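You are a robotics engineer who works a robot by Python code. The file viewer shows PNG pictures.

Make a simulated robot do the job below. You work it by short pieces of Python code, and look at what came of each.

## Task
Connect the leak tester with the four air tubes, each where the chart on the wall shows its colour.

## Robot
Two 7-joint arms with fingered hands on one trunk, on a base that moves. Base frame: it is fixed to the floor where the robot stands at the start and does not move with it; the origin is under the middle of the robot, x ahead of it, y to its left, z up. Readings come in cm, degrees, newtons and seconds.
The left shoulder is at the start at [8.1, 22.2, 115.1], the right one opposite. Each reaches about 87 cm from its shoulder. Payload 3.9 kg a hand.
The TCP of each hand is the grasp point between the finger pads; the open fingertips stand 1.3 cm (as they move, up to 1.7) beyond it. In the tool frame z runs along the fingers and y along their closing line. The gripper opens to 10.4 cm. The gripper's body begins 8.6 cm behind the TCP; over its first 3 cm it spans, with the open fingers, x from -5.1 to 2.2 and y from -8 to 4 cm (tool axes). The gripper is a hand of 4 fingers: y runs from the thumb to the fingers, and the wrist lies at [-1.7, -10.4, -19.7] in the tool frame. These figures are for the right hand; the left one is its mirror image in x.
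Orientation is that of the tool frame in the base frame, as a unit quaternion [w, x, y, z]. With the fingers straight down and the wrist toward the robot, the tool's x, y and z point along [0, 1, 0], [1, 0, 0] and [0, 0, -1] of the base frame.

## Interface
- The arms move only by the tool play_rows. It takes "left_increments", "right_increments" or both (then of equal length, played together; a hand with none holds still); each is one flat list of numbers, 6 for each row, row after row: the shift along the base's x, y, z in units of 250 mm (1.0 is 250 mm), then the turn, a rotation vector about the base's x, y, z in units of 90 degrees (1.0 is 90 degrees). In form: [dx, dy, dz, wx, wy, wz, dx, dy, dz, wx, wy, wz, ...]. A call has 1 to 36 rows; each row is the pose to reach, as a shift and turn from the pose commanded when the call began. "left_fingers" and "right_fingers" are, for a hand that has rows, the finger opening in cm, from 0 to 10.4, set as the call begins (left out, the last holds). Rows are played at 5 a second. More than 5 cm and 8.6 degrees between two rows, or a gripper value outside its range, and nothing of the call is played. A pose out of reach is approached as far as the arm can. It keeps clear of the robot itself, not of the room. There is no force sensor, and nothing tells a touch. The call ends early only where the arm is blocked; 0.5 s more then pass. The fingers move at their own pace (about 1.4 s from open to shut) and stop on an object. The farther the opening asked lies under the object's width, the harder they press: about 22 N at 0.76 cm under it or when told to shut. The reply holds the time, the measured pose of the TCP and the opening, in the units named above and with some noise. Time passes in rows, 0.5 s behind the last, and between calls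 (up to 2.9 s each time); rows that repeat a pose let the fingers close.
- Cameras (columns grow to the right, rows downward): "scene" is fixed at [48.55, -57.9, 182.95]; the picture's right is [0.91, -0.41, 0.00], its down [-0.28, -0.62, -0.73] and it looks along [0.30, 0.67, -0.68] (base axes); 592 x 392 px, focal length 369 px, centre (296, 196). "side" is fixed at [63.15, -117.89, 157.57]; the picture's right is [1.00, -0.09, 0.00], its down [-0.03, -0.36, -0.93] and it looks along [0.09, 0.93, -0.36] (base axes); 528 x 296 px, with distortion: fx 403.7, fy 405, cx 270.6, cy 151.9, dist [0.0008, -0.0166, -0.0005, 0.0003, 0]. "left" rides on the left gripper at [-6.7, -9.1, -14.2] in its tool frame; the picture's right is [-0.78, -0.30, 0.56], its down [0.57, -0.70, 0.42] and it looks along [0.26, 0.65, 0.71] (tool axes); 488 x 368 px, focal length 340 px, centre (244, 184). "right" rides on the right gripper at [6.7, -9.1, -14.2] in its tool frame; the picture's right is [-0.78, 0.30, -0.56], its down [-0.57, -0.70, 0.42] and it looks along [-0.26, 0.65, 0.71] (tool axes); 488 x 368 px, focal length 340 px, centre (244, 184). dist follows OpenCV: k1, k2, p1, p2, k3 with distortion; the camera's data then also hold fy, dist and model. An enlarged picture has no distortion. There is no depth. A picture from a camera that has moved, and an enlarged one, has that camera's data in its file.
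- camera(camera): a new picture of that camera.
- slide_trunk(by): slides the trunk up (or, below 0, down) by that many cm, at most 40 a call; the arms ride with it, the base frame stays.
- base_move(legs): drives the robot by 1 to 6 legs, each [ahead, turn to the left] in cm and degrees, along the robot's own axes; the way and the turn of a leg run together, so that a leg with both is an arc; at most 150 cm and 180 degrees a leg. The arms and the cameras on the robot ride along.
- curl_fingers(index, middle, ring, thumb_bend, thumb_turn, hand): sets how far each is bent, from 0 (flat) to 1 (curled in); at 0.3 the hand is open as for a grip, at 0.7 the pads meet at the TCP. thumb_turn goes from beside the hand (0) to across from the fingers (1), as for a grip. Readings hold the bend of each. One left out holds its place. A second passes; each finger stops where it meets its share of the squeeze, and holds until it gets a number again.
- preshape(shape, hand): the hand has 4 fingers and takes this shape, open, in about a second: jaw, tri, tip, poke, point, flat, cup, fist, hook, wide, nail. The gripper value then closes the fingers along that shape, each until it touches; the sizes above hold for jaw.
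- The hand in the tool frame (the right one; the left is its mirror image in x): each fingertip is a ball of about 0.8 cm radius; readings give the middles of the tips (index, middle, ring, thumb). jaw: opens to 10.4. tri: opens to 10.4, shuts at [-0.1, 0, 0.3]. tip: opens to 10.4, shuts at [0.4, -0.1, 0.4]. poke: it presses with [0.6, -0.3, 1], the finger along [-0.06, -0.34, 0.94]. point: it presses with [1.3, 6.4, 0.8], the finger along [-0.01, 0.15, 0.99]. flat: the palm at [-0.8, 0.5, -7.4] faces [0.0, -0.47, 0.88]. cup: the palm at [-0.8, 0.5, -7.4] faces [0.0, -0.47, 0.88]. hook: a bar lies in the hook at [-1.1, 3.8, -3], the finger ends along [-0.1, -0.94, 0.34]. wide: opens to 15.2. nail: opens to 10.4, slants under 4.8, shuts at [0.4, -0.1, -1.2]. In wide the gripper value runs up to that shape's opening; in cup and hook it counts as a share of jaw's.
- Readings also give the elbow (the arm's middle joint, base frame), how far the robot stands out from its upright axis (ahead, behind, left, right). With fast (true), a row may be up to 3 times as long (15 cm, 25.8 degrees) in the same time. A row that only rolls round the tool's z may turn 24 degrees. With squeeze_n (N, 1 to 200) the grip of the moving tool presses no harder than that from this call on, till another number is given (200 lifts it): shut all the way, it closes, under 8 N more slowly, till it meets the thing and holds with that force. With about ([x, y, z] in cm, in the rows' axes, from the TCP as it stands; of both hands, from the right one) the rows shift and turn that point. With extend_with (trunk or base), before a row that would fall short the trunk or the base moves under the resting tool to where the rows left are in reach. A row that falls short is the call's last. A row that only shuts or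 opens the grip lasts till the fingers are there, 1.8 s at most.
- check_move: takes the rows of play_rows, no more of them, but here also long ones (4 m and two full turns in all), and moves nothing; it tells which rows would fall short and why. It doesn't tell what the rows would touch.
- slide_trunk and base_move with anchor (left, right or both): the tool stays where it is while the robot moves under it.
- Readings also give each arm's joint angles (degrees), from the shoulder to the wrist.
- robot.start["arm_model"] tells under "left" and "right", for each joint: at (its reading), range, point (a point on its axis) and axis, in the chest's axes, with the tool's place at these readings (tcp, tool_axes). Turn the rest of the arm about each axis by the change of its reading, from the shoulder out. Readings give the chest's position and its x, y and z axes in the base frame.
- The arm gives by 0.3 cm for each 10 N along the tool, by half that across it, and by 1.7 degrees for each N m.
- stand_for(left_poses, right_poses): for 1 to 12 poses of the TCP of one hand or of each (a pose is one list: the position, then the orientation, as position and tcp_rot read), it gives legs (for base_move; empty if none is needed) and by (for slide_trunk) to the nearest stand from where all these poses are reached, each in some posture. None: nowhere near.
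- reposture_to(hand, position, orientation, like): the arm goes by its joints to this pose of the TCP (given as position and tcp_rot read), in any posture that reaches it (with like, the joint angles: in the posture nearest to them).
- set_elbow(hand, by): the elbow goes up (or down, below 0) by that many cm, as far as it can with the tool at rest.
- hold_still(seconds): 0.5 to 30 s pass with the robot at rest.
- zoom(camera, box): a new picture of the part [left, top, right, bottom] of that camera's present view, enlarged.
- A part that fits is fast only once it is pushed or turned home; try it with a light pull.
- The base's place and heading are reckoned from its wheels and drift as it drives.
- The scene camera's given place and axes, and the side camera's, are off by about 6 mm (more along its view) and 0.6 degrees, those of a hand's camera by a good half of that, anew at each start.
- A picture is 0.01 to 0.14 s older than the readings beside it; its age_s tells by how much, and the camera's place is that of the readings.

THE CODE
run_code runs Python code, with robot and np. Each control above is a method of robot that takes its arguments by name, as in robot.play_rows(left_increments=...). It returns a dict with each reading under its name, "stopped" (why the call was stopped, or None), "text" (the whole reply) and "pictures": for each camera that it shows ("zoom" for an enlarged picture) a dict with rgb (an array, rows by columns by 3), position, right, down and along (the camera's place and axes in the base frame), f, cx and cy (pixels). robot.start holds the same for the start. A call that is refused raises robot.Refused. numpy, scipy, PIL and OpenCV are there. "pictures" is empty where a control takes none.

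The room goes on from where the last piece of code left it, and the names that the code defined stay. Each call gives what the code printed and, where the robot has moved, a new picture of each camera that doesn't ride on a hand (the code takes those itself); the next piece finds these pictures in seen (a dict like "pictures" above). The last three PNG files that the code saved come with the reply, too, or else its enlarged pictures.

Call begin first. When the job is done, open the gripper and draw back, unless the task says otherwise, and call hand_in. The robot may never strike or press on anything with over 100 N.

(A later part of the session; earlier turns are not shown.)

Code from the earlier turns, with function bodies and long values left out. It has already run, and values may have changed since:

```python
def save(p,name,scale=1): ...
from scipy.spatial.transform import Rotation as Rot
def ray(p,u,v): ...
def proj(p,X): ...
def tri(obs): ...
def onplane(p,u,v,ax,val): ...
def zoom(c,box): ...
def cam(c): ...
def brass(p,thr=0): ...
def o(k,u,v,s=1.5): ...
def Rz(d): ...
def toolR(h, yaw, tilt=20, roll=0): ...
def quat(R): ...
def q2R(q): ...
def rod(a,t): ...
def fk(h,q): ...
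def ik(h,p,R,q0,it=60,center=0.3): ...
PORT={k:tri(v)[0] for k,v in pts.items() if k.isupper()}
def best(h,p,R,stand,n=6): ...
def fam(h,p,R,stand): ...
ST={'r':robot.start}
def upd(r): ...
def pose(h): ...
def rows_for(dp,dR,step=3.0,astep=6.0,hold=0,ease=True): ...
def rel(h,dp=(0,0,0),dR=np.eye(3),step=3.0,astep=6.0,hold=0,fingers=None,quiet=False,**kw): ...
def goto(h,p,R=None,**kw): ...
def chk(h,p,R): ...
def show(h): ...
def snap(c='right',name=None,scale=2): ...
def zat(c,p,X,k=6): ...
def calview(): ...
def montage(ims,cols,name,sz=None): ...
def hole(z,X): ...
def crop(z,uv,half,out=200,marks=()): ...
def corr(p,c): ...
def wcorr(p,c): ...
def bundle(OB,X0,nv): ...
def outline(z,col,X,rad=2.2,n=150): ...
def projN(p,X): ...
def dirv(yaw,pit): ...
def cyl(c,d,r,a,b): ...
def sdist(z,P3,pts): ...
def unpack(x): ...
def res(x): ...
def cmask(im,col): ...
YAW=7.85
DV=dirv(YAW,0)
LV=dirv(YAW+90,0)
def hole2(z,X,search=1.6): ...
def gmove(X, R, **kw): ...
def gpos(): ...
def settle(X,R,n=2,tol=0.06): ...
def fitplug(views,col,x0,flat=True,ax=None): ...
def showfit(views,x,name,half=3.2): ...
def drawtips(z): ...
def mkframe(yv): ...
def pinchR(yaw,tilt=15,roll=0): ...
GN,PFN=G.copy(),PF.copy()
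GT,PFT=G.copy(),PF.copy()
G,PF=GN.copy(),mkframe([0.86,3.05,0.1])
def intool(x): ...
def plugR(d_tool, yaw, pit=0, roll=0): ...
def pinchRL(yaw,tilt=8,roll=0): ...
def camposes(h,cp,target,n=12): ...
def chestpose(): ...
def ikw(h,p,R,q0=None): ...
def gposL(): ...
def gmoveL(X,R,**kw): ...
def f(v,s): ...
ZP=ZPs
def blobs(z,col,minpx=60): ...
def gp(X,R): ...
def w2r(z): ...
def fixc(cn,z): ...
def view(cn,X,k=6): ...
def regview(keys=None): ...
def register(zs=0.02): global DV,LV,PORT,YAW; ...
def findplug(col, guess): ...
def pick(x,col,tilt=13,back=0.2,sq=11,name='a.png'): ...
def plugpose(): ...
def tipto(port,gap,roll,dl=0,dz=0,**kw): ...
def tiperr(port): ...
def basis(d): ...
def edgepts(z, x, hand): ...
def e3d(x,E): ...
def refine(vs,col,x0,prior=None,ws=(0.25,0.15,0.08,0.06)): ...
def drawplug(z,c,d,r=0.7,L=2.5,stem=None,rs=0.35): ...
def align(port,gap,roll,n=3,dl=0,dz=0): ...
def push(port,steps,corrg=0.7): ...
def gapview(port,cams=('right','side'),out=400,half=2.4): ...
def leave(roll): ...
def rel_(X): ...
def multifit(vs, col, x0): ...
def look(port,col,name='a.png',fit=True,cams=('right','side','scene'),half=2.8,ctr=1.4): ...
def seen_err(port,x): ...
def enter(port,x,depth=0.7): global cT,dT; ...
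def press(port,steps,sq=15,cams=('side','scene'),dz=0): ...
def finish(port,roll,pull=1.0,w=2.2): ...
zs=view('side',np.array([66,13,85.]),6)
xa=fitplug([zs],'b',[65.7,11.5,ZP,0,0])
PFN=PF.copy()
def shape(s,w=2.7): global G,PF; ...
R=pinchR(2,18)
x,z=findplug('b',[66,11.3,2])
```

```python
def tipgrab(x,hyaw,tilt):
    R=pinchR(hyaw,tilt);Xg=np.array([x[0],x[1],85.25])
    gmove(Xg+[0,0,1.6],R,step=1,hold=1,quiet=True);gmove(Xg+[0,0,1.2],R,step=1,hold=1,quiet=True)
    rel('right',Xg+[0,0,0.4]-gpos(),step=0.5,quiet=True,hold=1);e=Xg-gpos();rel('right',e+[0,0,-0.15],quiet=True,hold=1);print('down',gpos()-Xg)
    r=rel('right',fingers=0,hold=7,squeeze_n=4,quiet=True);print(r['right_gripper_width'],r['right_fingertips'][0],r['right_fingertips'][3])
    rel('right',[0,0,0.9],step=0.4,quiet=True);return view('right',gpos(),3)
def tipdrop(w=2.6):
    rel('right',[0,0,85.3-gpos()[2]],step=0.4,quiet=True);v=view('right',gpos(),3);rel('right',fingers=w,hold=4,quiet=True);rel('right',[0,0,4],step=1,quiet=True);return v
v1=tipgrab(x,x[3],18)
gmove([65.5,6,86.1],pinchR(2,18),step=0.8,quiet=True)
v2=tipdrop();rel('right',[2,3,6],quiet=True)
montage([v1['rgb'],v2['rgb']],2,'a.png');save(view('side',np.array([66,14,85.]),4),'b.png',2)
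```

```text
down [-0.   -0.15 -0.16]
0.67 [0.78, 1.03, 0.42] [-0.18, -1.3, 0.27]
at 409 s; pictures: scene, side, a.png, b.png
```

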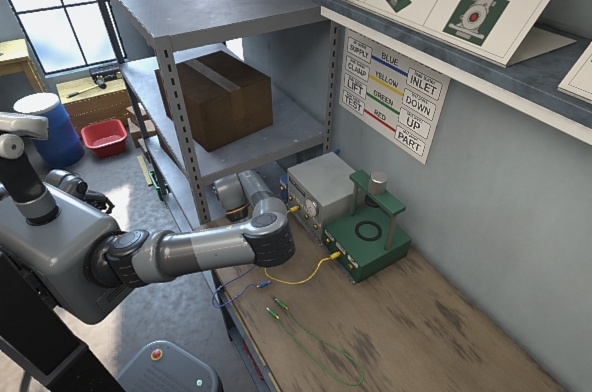

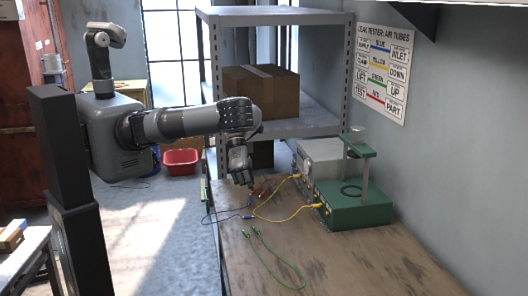

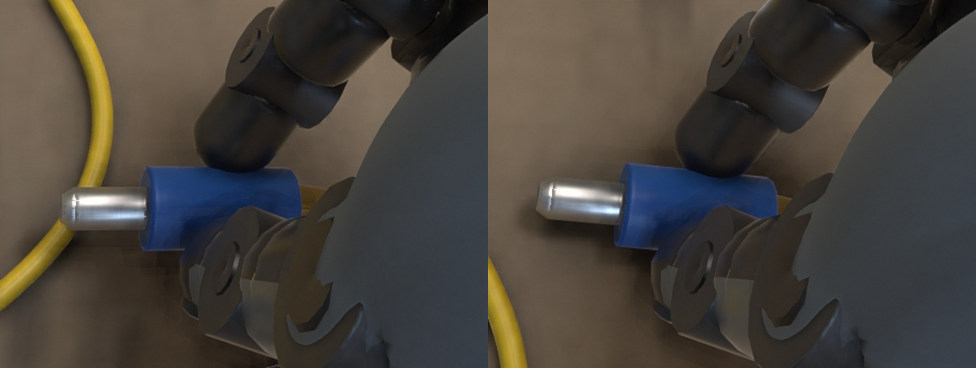

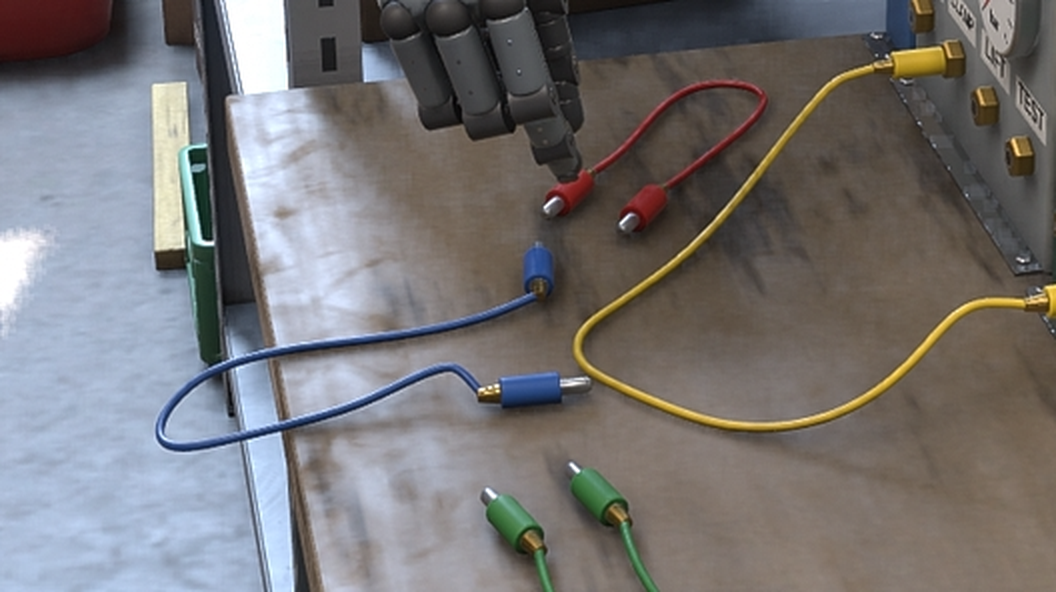

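```python
def boxd(P,lo,hi):
    d=np.maximum(np.maximum(np.array(lo)-P,P-np.array(hi)),0);return np.linalg.norm(d,axis=-1)
BOX={'tester':([1.0,-19.5,-5],[22,3.3,11.9]),'gauge':([-0.5,-18.3,4.6],[1,-11.5,11.4]),'press':([1,-40,-5],[22,-20.5,4.2]),'presstop':([8,-41,-5],[16,-21,29]),
     'post':([-31,8.3,-90],[-26.5,13,62]),'board':([-31,11.3,9.5],[24,90,14.2]),'table':([-34,-120,-10],[25,9,-4.98])}
def clear(q,h='right'):
    c,B=chestpose();p,R,pp,ax=fk(h,q);p=B@p+c;R=B@R;pp=pp@B.T+c;ax=ax@B.T;s=np.linspace(0,1,12)[:,None];W=pp[5];a6=ax[5]
    caps={'upper':(pp[1],pp[3],6.0),'fore':(pp[4],W-6.15*a6,3.8),'cap':(W-6.5*a6,W,3.6),'housing':(W-1.0*ax[6],W+5*ax[6],4.3),'cam':(p+R@[6.9,-9.8,-15.2],p+R@[6.9,-9.8,-15.2],1.6)}
    out=[]
    for k,(a,b,r) in caps.items():
        P=a+s*(b-a)-PORT['INLET'];P=np.c_[P@DV,P@LV,P[:,2]]
        for n,(lo,hi) in BOX.items():out.append((round(float(boxd(P,lo,hi).min()-r),1),k,n))
    return sorted(out)[:3]
def plan(seq,q=None):
    q=ST['r']['right_joint angles'] if q is None else q
    for X_,R in seq:
        q,e,m,pp=ikw('right',np.array(X_,float)-R@G,R,q);print(np.round(X_,1),'err',round(e,1),'margin',int(m),q.round(),clear(q))
    return q
print(clear(ST['r']['right_joint angles']))
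q=plan([([68.3,24.6,91],pinchR(60,10)),([68.3,24.6,85.3],pinchR(60,10)),([63.5,25.5,85.3],pinchR(115,10)),([63.5,25.5,95],pinchR(60,10)),([65,24,95],pinchR(0,10)),([63.5,25.5,90],pinchR(-65,10)),([63.5,25.5,83.3],pinchR(-65,13)),([70,22,92],pinchR(-20,13)),(PORT['TEST']-1.5*DV,pinchR(YAW,13,10)),(PORT['PART']-1.5*DV,pinchR(YAW,13,5))])
plan([([68.3,24.6,83.3],pinchR(-119,13)),([71.8,22.5,83.3],pinchR(-118,13))],[59,63,-77,67,-52,79,89])
plan([(PORT['SUPPLY']-1.5*DV,pinchR(YAW,13,r_)) for r_ in (20,30,40)]+[(PORT['INLET']-1.5*DV,pinchR(YAW,13,r_)) for r_ in (5,10)],[82,43,-87,53,-82,79,-16])
```

```text
[(14.4, 'housing', 'post'), (15.7, 'cap', 'post'), (17.4, 'fore', 'post')]
[68.3 24.6 91. ] err 0.0 margin 25 [  99.   62. -108.  112. -106.   89.  -23.] [(5.6, 'fore', 'post'), (5.8, 'cam', 'post'), (5.8, 'cap', 'post')]
[68.3 24.6 85.3] err 0.0 margin 28 [  92.   57. -108.  108. -112.   86.  -20.] [(5.3, 'fore', 'post'), (5.5, 'cap', 'post'), (5.8, 'cam', 'post')]
[63.5 25.5 85.3] err 0.0 margin 14 [  74.   76.  -91.  130. -140.   69.  -63.] [(8.9, 'cam', 'post'), (11.9, 'cam', 'board'), (12.5, 'housing', 'table')]
[63.5 25.5 95. ] err 0.0 margin 23 [ 108.   59. -109.  117.  -98.   91.  -18.] [(2.5, 'cam', 'post'), (3.2, 'fore', 'post'), (3.3, 'cap', 'post')]
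[65 24 95] err 0.0 margin 16 [ 103.   53. -112.   94.  -69.   99.   17.] [(0.4, 'housing', 'post'), (1.5, 'cap', 'post'), (6.6, 'fore', 'post')]
[63.5 25.5 90. ] err 0.0 margin 25 [ 80.  57. -96.  81. -53.  90.  63.] [(7.9, 'housing', 'board'), (8.2, 'cap', 'tester'), (8.3, 'fore', 'tester')]
[63.5 25.5 83.3] err 0.0 margin 27 [ 74.  50. -96.  74. -59.  88.  63.] [(5.8, 'housing', 'board'), (6.7, 'cap', 'board'), (7.0, 'cap', 'tester')]
[70 22 92] err 0.0 margin 15 [  95.   55. -110.   82.  -68.   99.   25.] [(8.3, 'housing', 'post'), (8.4, 'housing', 'board'), (9.0, 'cap', 'post')]
[87.3 17.6 89.1] err 0.0 margin 25 [ 83.  64. -99.  68. -91.  89. -20.] [(2.5, 'housing', 'gauge'), (3.3, 'housing', 'tester'), (4.6, 'cam', 'tester')]
[88.3 10.3 89.1] err 0.0 margin 24 [ 81.  72. -99.  73. -96.  90. -23.] [(2.2, 'housing', 'gauge'), (3.0, 'housing', 'tester'), (3.7, 'cam', 'presstop')]
[68.3 24.6 83.3] err 0.0 margin 44 [ 57.  64. -79.  76. -53.  71.  95.] [(1.3, 'fore', 'gauge'), (1.4, 'cap', 'gauge'), (2.8, 'fore', 'tester')]
[71.8 22.5 83.3] err 0.0 margin 39 [ 58.  64. -80.  69. -51.  75.  88.] [(-1.5, 'fore', 'gauge'), (-1.4, 'cap', 'gauge'), (0.0, 'fore', 'tester')]
[84.1 40.3 89.1] err 0.0 margin 23 [ 85.  25. -93.  25. -85.  90. -25.] [(-0.2, 'housing', 'board'), (4.0, 'cam', 'board'), (4.3, 'cap', 'board')]
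[84.1 40.3 89.1] err 0.0 margin 32 [ 83.  37. -90.  40. -82.  82. -21.] [(2.3, 'housing', 'board'), (4.1, 'housing', 'tester'), (5.2, 'cam', 'tester')]
[84.1 40.3 89.1] err 0.0 margin 40 [ 78.  45. -85.  50. -80.  74. -20.] [(3.5, 'housing', 'tester'), (4.6, 'cam', 'tester'), (4.9, 'housing', 'board')]
[84.9 34.2 89.1] err 0.0 margin 16 [  86.   26. -100.   26.  -89.   99.  -25.] [(0.6, 'housing', 'board'), (2.8, 'cap', 'board'), (3.7, 'housing', 'tester')]
[84.9 34.2 89.1] err 0.0 margin 20 [ 86.  32. -99.  35. -86.  95. -22.] [(2.1, 'housing', 'board'), (3.5, 'housing', 'tester'), (4.2, 'cap', 'board')]
at 409 s; pictures: none, as the robot has not moved
```

```python
def pathclear(p1,R1,n=6):
    p0,R0=pose('right');rv=Rot.from_matrix(R1@R0.T).as_rotvec();q=ST['r']['right_joint angles'];worst=(99,);em=0;mm=99
    for t in np.arange(1,n+1)/n:
        c,B=chestpose();q,e,m,pp=ik('right',B.T@(p0+t*(p1-p0)-c),B.T@Rot.from_rotvec(rv*t).as_matrix()@R0,q,25,0.1);worst=min(worst,clear(q)[0]);em=max(em,e);mm=min(mm,m)
    return worst,round(em,1),int(mm)
def smove(X_,R,lim=1.0,**kw):
    w,e,m=pathclear(np.array(X_,float)-R@G,R)
    if w[0]<lim or e>0.6: raise RuntimeError(f'path not clear {w} err {e} margin {m}')
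    kw.setdefault('quiet',True);r=gmove(X_,R,**kw);print('at',gpos(),'path',w,m,'now',clear(r['right_joint angles'])[0],r['right_joint angles'])
    if r.get('stopped'): raise RuntimeError('stopped')
    return r
smove([69,17,95],pinchR(60,10));smove([68.6,24,91],pinchR(60,10),hold=1)
x,z=findplug('r',[68.3,24.6,240.5]);print(x);showfit([z],x,'a.png');p=snap(name='b.png')
```

```text
at [68.91 17.08 94.76] path (12.4, 'cam', 'post') 10 now (12.5, 'cam', 'post') [92.4, 83.0, -97.0, 126.1, -111.3, 94.8, -31.2]
at [68.67 24.03 91.14] path (6.4, 'fore', 'post') 20 now (6.5, 'cam', 'post') [89.0, 65.4, -95.8, 113.4, -111.6, 95.2, -25.7]
[ 68.27  24.52  84.82 240.5    0.01]
at 413 s; pictures: scene, side, a.png, b.png
```

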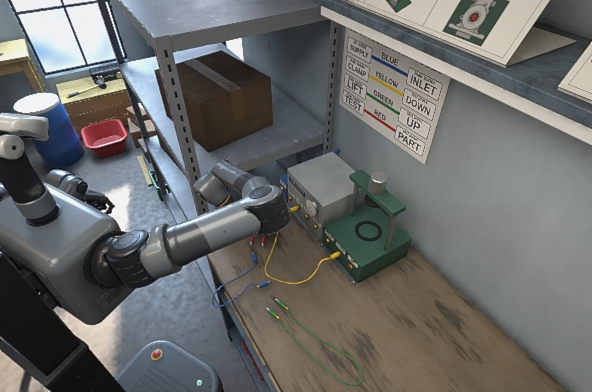

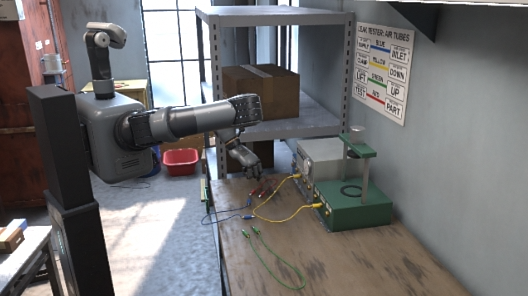

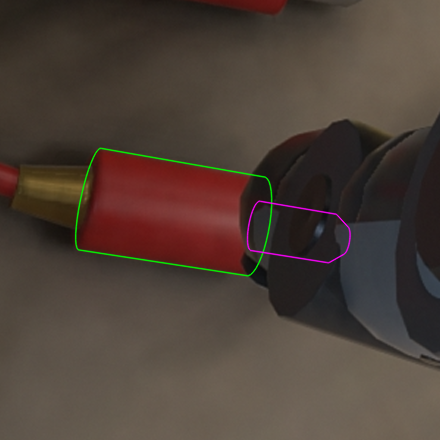

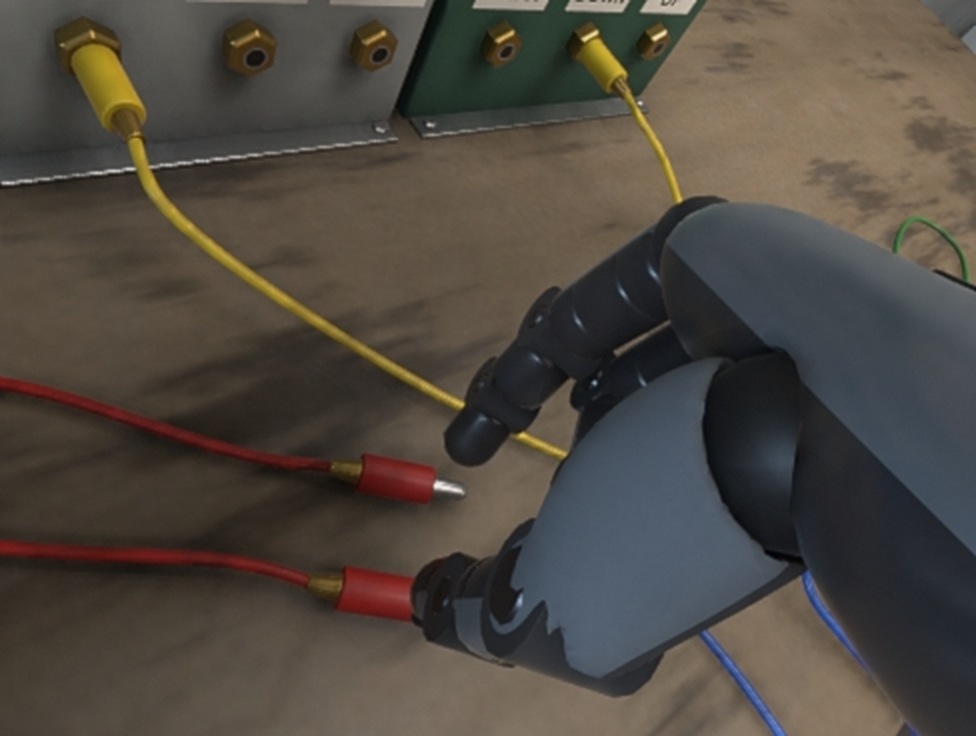

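```python
v1=tipgrab(x,x[3]-180,10)
smove([62.5,24.5,86.1],pinchR(100,10),step=0.8,astep=4)
v2=tipdrop();smove([68,17,95],pinchR(70,10))
montage([v1['rgb'],v2['rgb']],2,'a.png');save(view('side',np.array([68,22,85.]),4),'b.png',2)
```

```text
down [ 0.07 -0.18 -0.05]
0.37 [0.81, 1.14, 0.43] [-0.08, -1.22, 0.27]
at [62.53 24.44 86.17] path (4.8, 'cam', 'post') 14 now (7.4, 'cam', 'post') [89.4, 68.9, -105.0, 130.3, -132.7, 78.2, -41.9]
at [67.78 17.22 95.02] path (7.9, 'cam', 'post') 10 now (12.1, 'cam', 'post') [96.9, 86.8, -100.9, 131.5, -114.2, 90.1, -37.8]
at 428 s; pictures: scene, side, a.png, b.png
```

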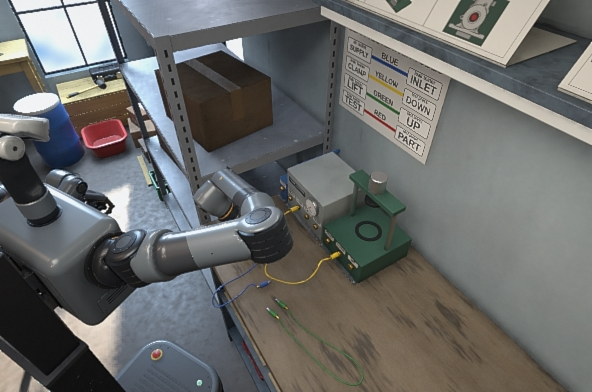

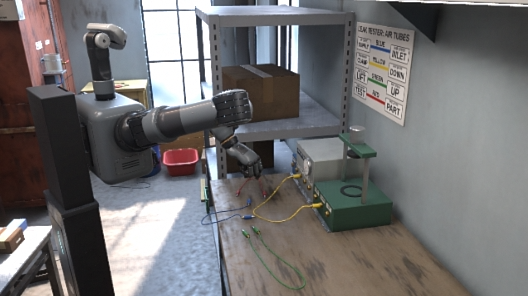

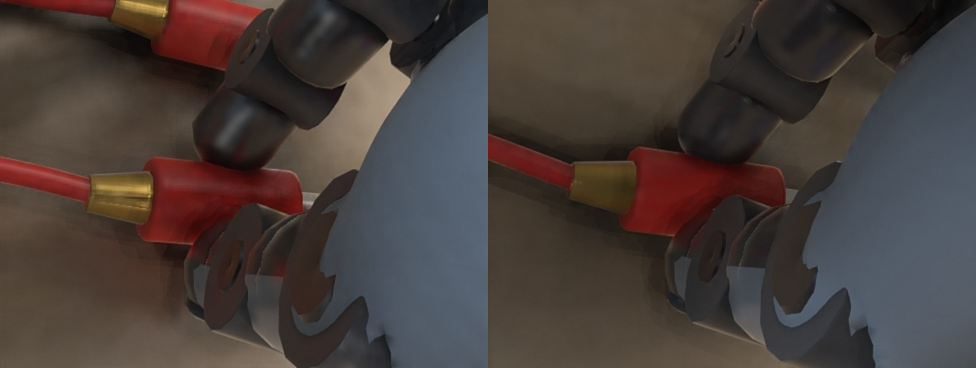

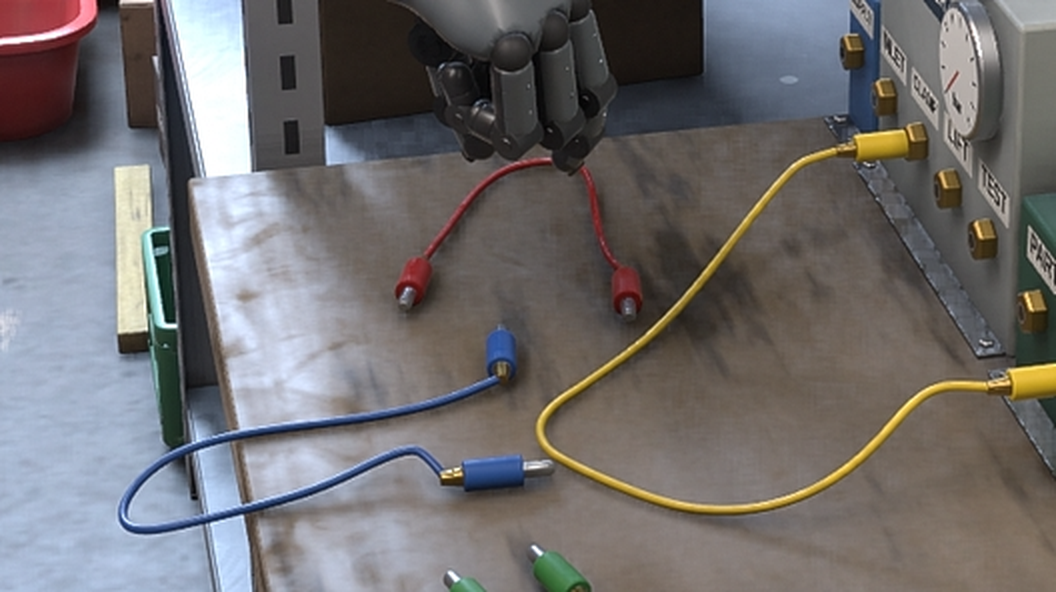

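```python
zs=view('side',np.array([67,23,85.]),6);x2=fitplug([zs],'r',[62.5,24,ZP,-105,0]);x1=fitplug([zs],'r',[72.5,22,ZP,-95,0]);print(x2,x1)
shape('nail',2.7)
smove([68,14,93],pinchR(10,13));smove([66,18,92],pinchR(-50,13));smove([x2[0],x2[1]+1,90],pinchR(x2[3],13),hold=1)
x,z=findplug('r',[x2[0],x2[1],x2[3]]);print(x);showfit([z],x,'a.png');plan([(x[:3],pinchR(x[3],13))])
```

```text
[  62.49   24.05   84.82 -102.76    0.  ] [ 72.77  22.02  84.82 -90.7    0.  ]
nail 2.81 [0.91, 2.06, -1.15] [0.1, -2.25, -1.26]
at [68.08 13.63 92.95] path (10.1, 'housing', 'post') 15 now (10.3, 'housing', 'post') [87.1, 73.5, -99.6, 110.4, -92.8, 102.0, 9.5]
at [66.09 18.14 91.95] path (8.6, 'cap', 'gauge') 14 now (8.5, 'cap', 'gauge') [79.1, 65.3, -95.3, 88.4, -64.1, 98.0, 51.4]
at [62.52 25.08 90.1 ] path (6.0, 'cap', 'gauge') 20 now (6.4, 'cap', 'gauge') [72.6, 66.9, -92.8, 88.8, -47.8, 72.7, 90.0]
[  62.7    24.57   84.82 -101.4    -0.01]
[62.7 24.6 84.8] err 0.0 margin 41 [ 61.  62. -84.  83. -56.  74.  88.] [(5.5, 'cap', 'gauge'), (5.5, 'fore', 'gauge'), (6.9, 'cap', 'tester')]
at 440 s; pictures: scene, side, a.png
```

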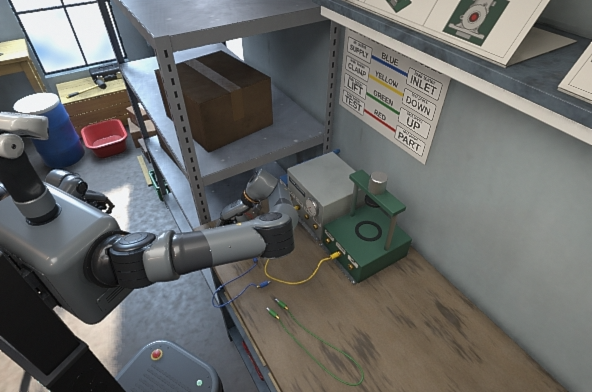

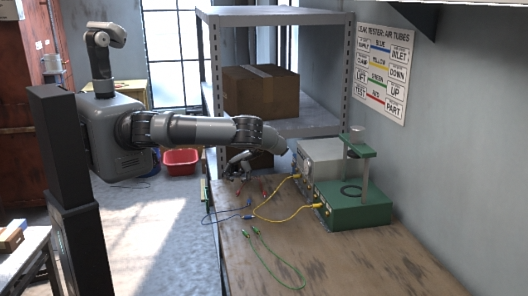

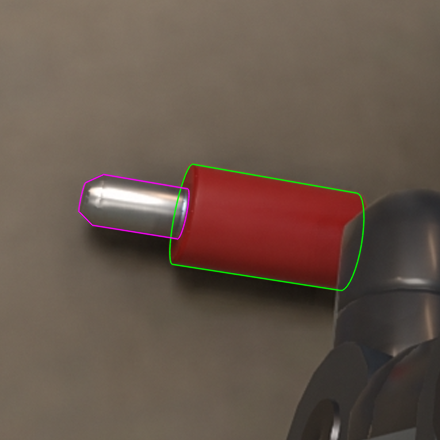

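```python
xx=pick(x,'r',tilt=13,back=0.45)
z=view('right',gpos()+0.8*dirv(x[3],0),3);xr=refine([z],'r',xx);print(xr,intool(xr));cT,dT=intool(xr)
rel('right',[0,0,5],step=1,quiet=True)
smove([66,17,93],plugR(dT,-60,0,0),step=1.2,astep=4)
smove([76,11,92],plugR(dT,-15,0,5),step=1.2,astep=4)
z=view('right',gpos()+0.8*DV,3);save(z,'b.png');save(view('side',np.array([74,20,87.]),4),'c.png',2)
```

```text
pick [0.11 0.12 1.2 ]
down [-0.04  0.05  0.2 ]
held [ 62.89  24.33  86.15 -99.19  -0.6 ] (array([ 0.75, -0.51, -1.01]), array([ 0.92, -0.3 ,  0.24])) 0.8 [0.84, 0.91, -1.2] [-0.02, -1.6, -1.36]
[ 62.96  24.22  86.3  -99.3    0.59] (array([ 0.84, -0.63, -1.14]), array([ 0.93, -0.3 ,  0.22]))
at [66.01 16.75 92.87] path (6.4, 'cap', 'gauge') 20 now (7.5, 'cap', 'gauge') [77.2, 70.9, -93.6, 90.4, -59.4, 95.4, 58.1]
at [76.06 11.01 91.85] path (7.4, 'cam', 'gauge') 16 now (7.4, 'cam', 'gauge') [80.5, 75.9, -96.5, 90.5, -84.8, 98.4, 12.4]
at 454 s; pictures: scene, side, a.png, b.png, c.png
```

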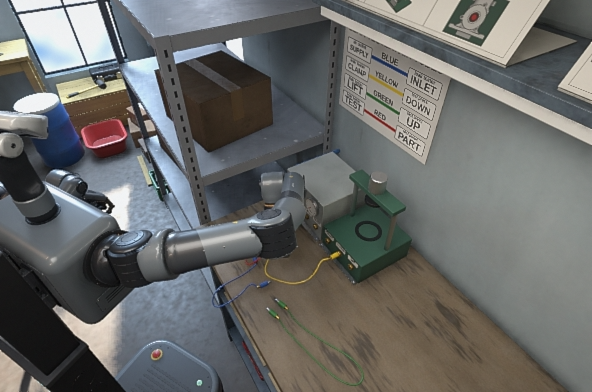

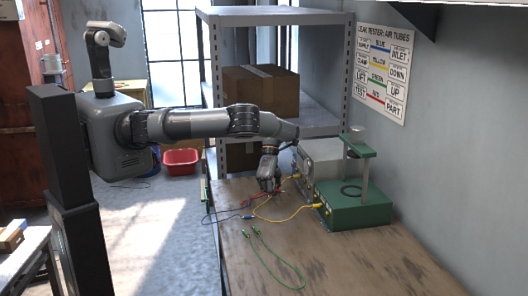

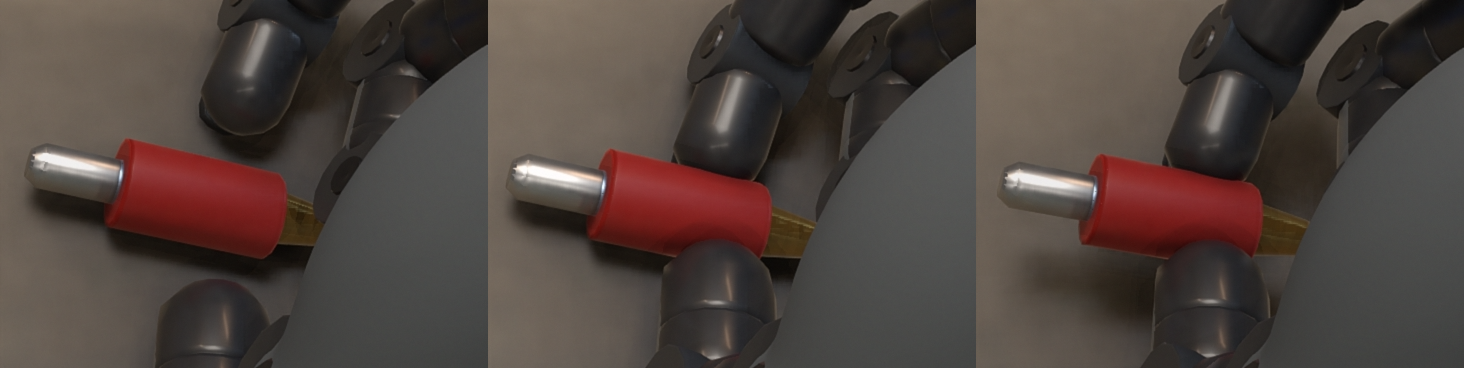

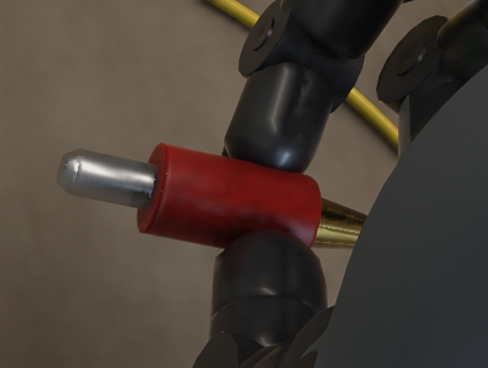

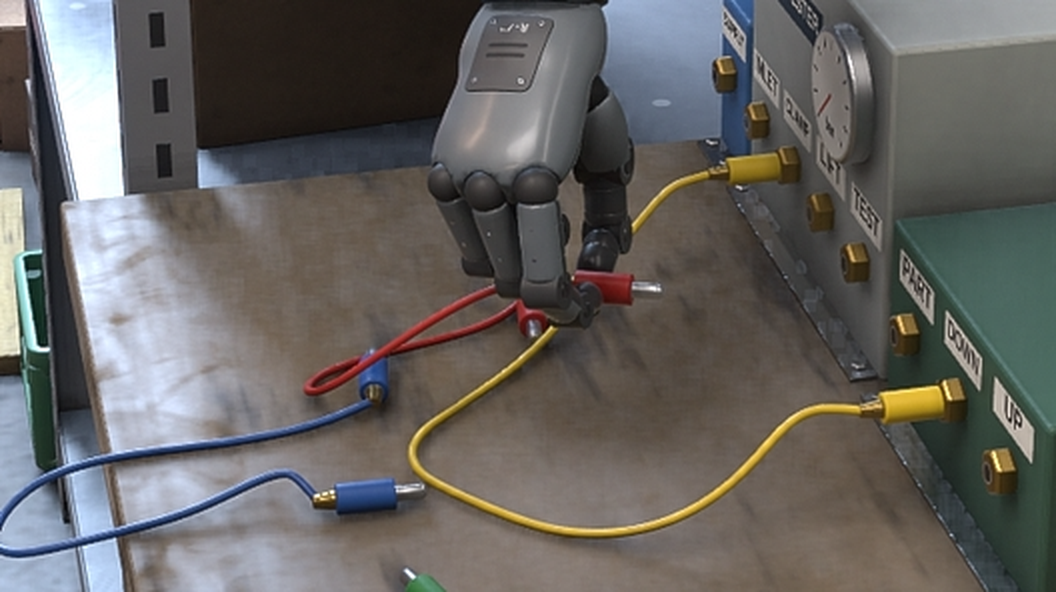

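```python
xr=refine([z],'r',plugpose());cT,dT=intool(xr);print(cT,dT)
tipto('PART',6,6,dz=2.5,step=1.2,astep=4,quiet=True);tipto('PART',2.6,6,step=1,hold=2,quiet=True);print(clear(ST['r']['right_joint angles']))
x=look('PART','r',half=4,ctr=2.6)
```

```text
[ 0.94 -0.66 -1.03] [ 0.94 -0.3   0.19]
[(2.6, 'cam', 'tester'), (3.0, 'cam', 'gauge'), (4.5, 'housing', 'gauge')]
ray shift -0.02000000000000024
seen tip [-2.63 -0.2  -0.08 -0.36 -1.15] model [-2.59  0.03  0.06  0.25 -0.03] in tool (array([ 0.96, -0.44, -0.97]), array([ 0.94, -0.28,  0.2 ]))
at 457 s; pictures: scene, side, a.png
```

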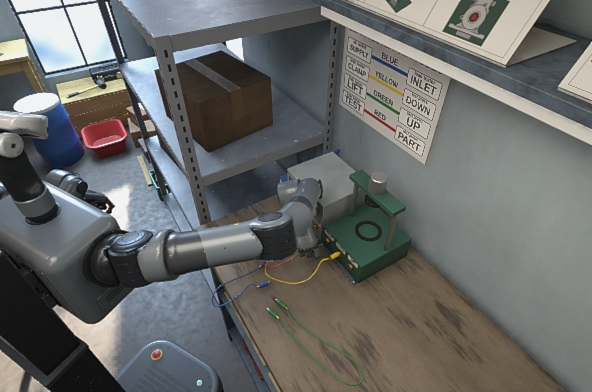

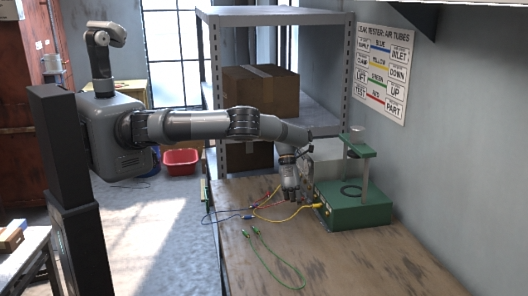

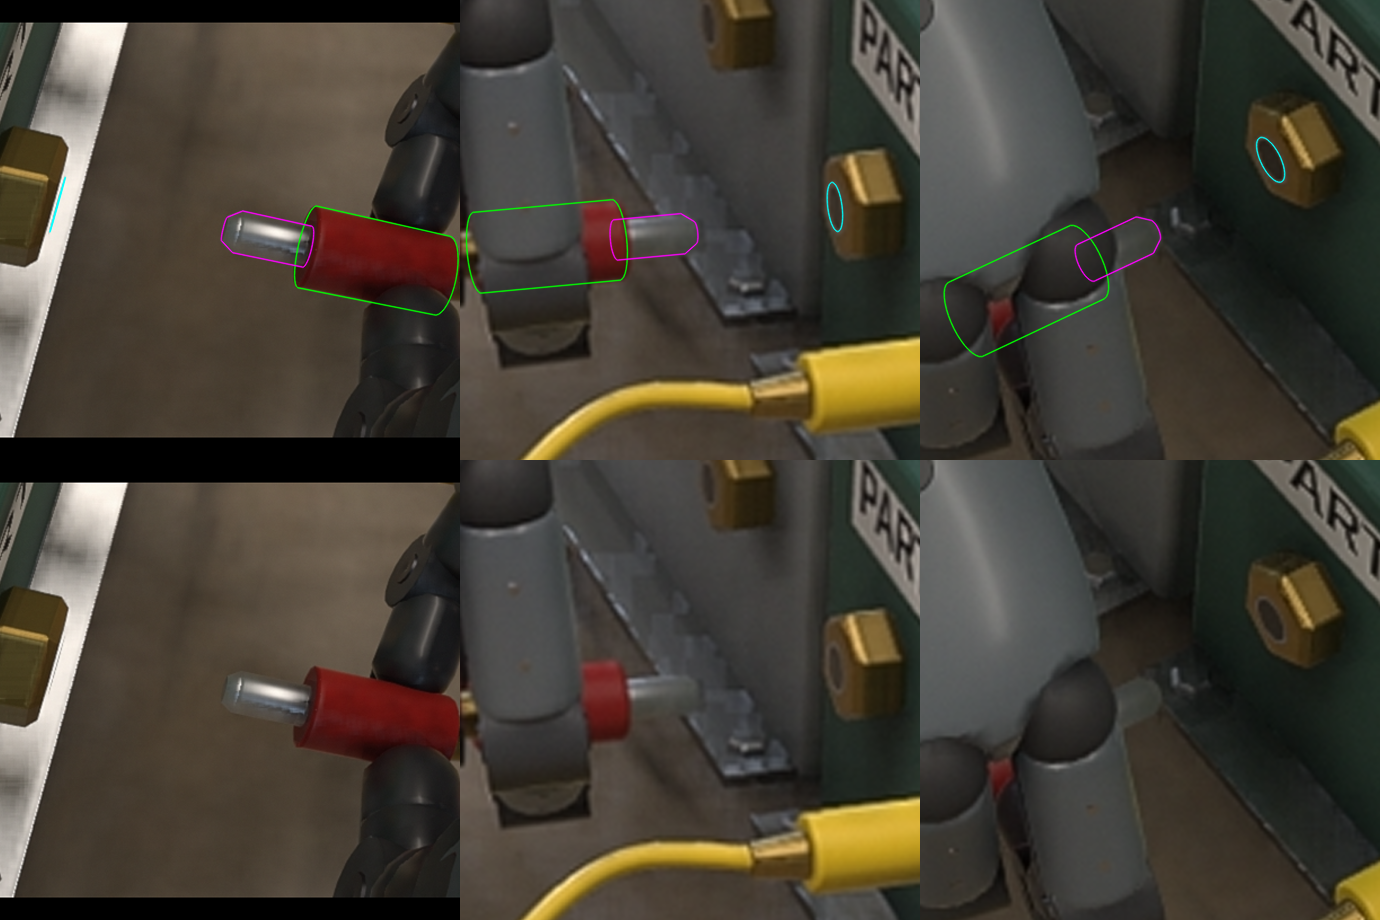

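```python
cT,dT=intool(x);align('PART',1.0,9);x=look('PART','r',half=3,ctr=1.9);print(clear(ST['r']['right_joint angles']))
```

```text
tip [-0.89 -0.03 -0.01 -0.37  0.2 ]
ray shift 0.019999999999999796
seen tip [-1.03 -0.    0.01 -1.16 -2.  ] model [-0.89 -0.03 -0.01 -0.37  0.2 ] in tool (array([ 0.83, -0.49, -1.11]), array([ 0.93, -0.26,  0.24]))
[(2.9, 'cam', 'tester'), (3.4, 'housing', 'gauge'), (3.5, 'cam', 'gauge')]
at 458 s; pictures: scene, side, a.png
```

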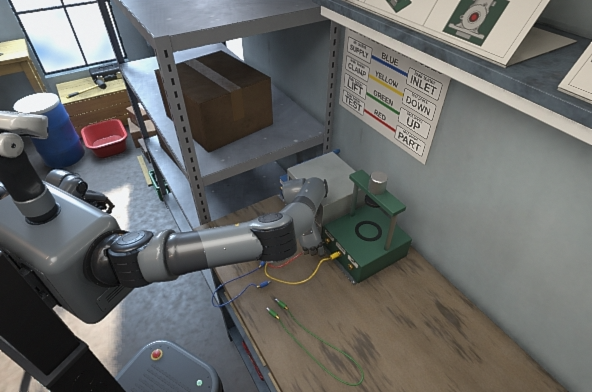

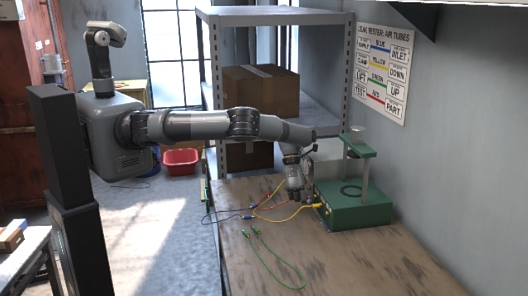

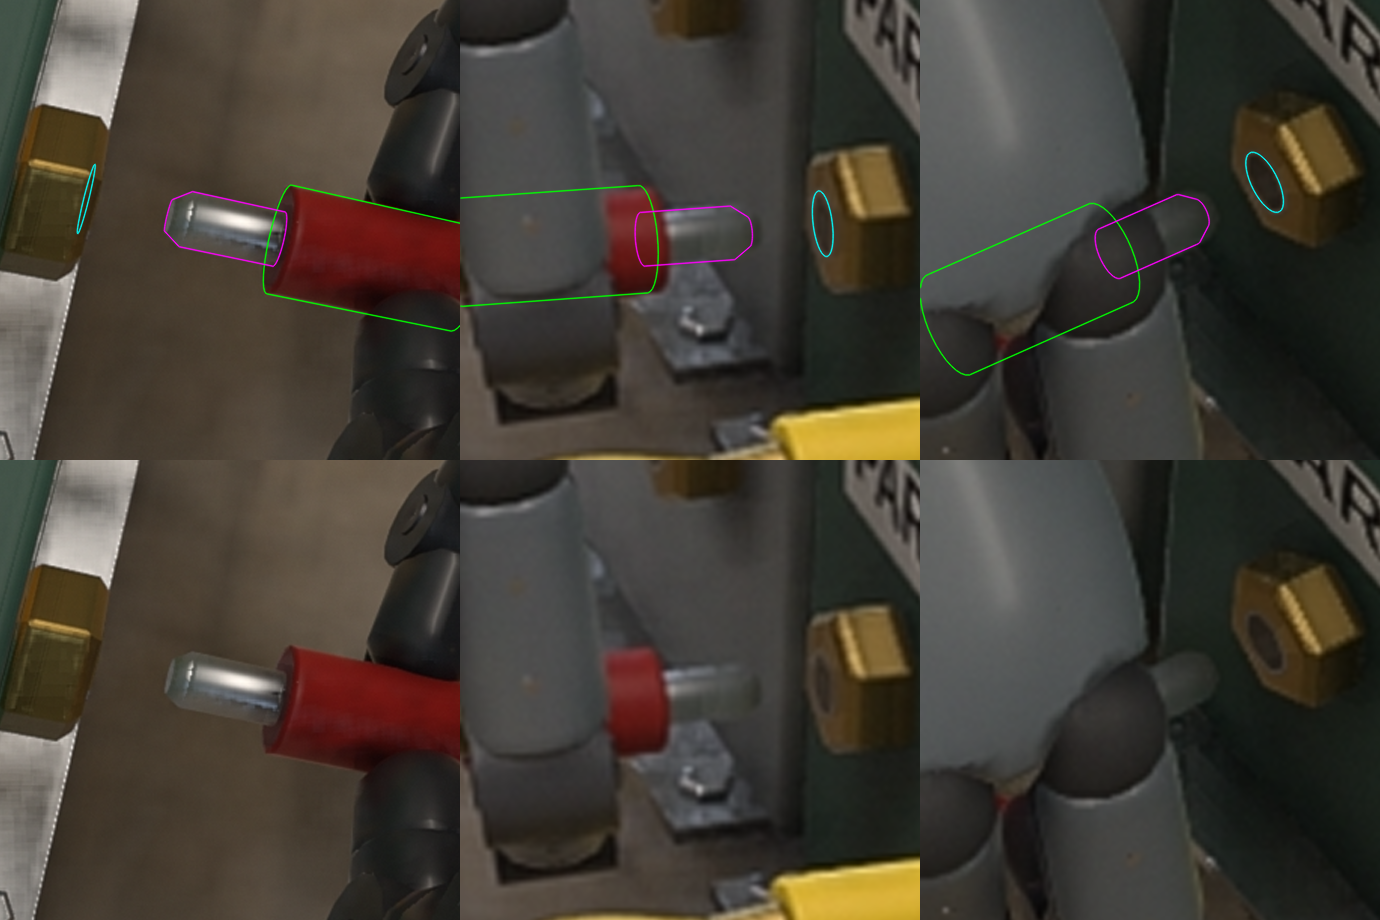

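```python
enter('PART',x,0.8)
def pivot(deg,sq=5):
    p,R=pose('right');ax=R@PF[:,1];ax=ax-DV*(ax@DV);ax/=np.linalg.norm(ax);ft=np.array(ST['r']['right_fingertips']);ab=R@((ft[0]+ft[3])/2+[0,0,0.1])
    rel('right',fingers=0,hold=3,squeeze_n=sq,quiet=True)
    r=rel('right',[0,0,0],Rot.from_rotvec(ax*np.radians(deg)).as_matrix(),astep=1.5,quiet=True,about=[float(v) for v in ab]);print('z axis',pose('right')[1][:,2],r['right_fingertips'][0],r['right_fingertips'][3])
ims=gapview('PART',('right','side','scene'));print(pose('right')[1][:,2])
pivot(9);ims+=gapview('PART',('right','side','scene'));montage(ims,3,'b.png')
```

```text
[-0.48 -0.03 -0.06 -1.16 -2.  ]
[ 0.56 -0.04 -0.07 -1.16 -2.  ] [0.84, 0.91, -1.2] [0.07, -1.53, -1.33]
[ 0.19  0.15 -0.97]
z axis [ 0.34  0.16 -0.93] [0.83, 0.88, -1.14] [0.06, -1.65, -1.42]
at 464 s; pictures: scene, side, a.png, b.png
```

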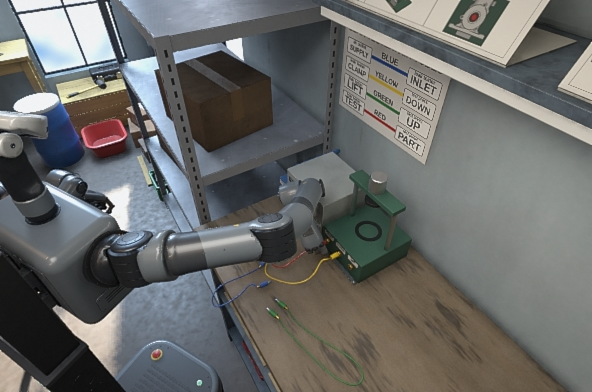

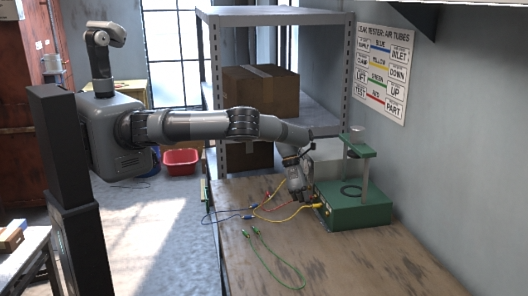

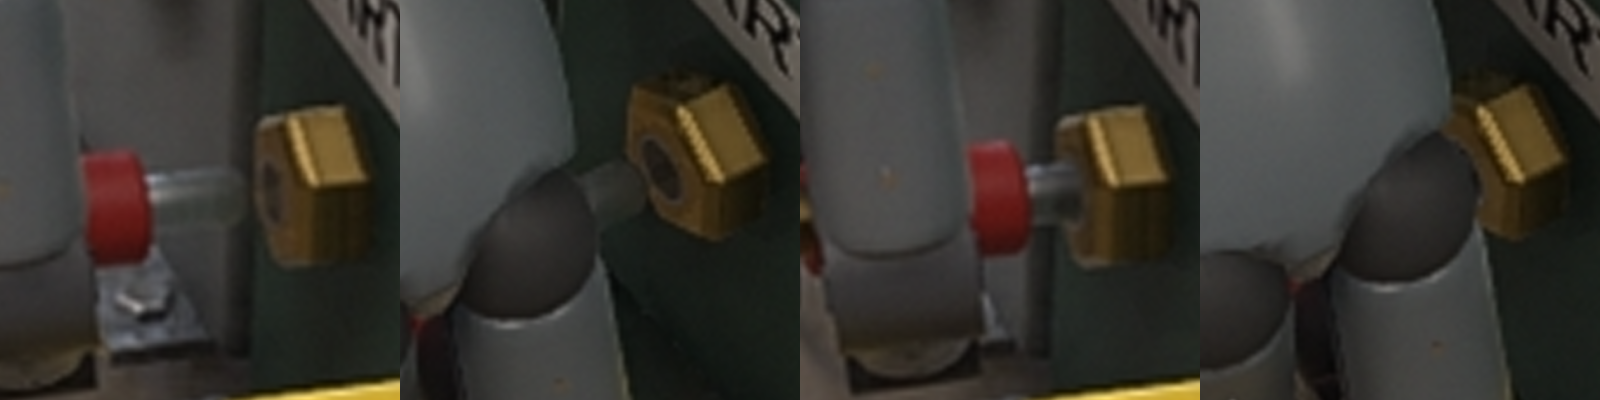

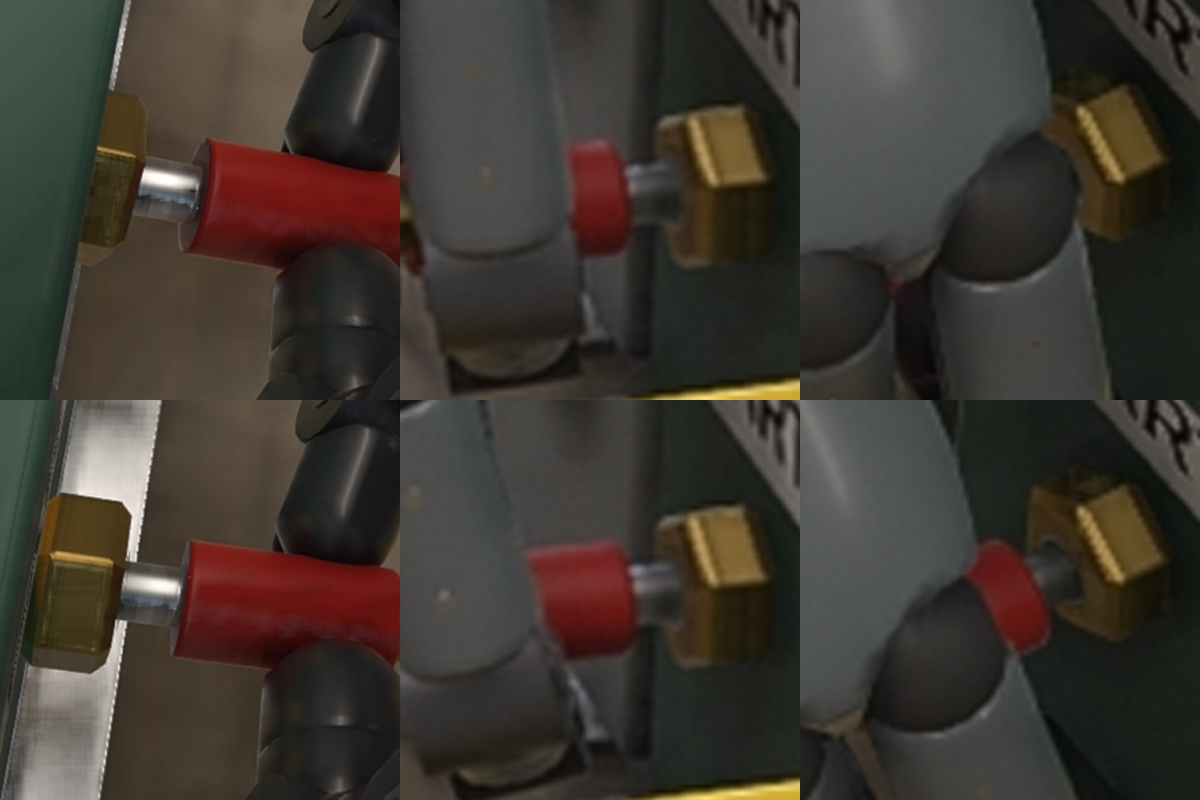

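```python
def resync(port,gap):
    global cT,dT
    cT,dT=intool(np.r_[PORT[port]-(gap+1.25)*DV,YAW,0])
resync('PART',0.65)
press('PART',[0.7,0.35,0.3],cams=('right','side'),dz=0.05)
```

```text
push 0.7 [ 1.03  0.07  0.12 -0.09  0.02] 0.67 [0.75, 0.84, -1.21] [0.04, -1.43, -1.38]
push 0.35 [ 1.36  0.03  0.03 -0.24 -0.04] 0.69 [0.75, 0.84, -1.21] [-0.14, -1.38, -1.45]
push 0.3 [ 1.8   0.06  0.01 -0.13 -0.03] 0.69 [0.75, 0.84, -1.21] [-0.14, -1.38, -1.45]
at 467 s; pictures: scene, side, a.png
```

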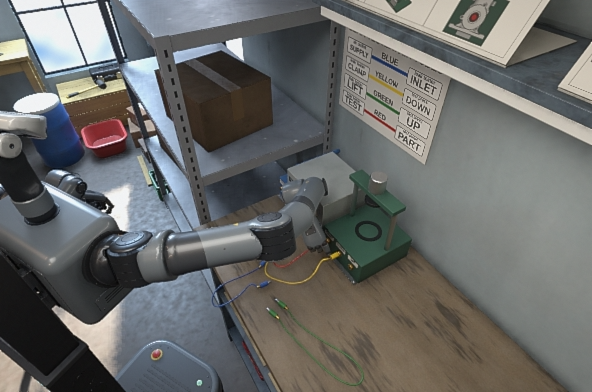

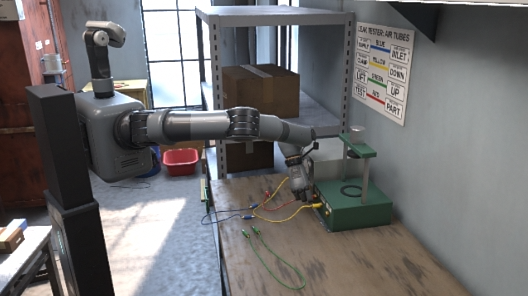

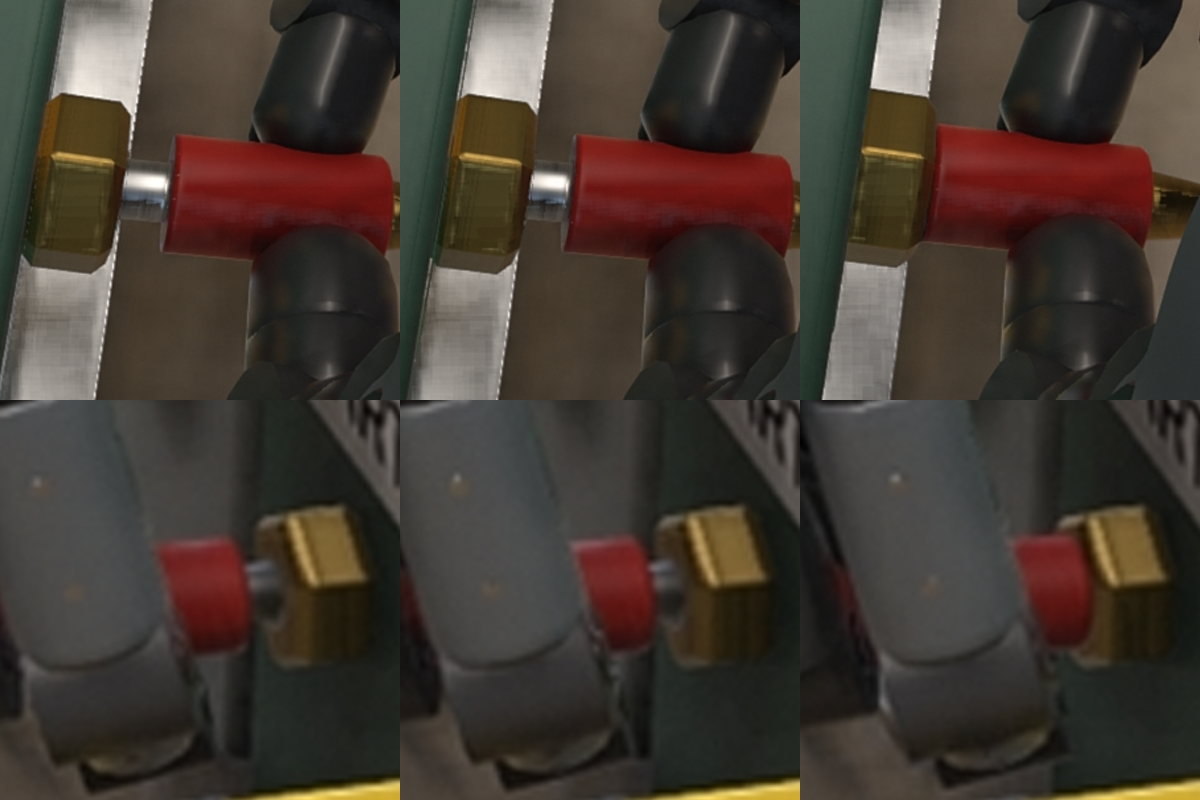

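```python
rel('right',0.2*DV,step=0.2,quiet=True)
finish('PART',9)
smove([72,15,98],pinchR(55,15),fingers=2.7,hold=1)
save(view('side',np.array([73,18,85.]),4),'b.png',2)
smove([69,17,97],pinchR(75,10),hold=1);snap(name='c.png')
```

```text
pulled [1.56 0.11 0.02 0.11 0.01]
at [72.07 15.02 97.92] path (11.3, 'cam', 'gauge') 18 now (16.1, 'housing', 'post') [93.7, 89.5, -97.7, 125.5, -112.7, 91.8, -31.4]
at [69.11 16.9  96.97] path (12.6, 'cam', 'post') 12 now (12.6, 'cam', 'post') [93.6, 89.4, -97.5, 131.1, -116.9, 87.7, -45.2]
at 478 s; pictures: scene, side, a.png, b.png, c.png
```

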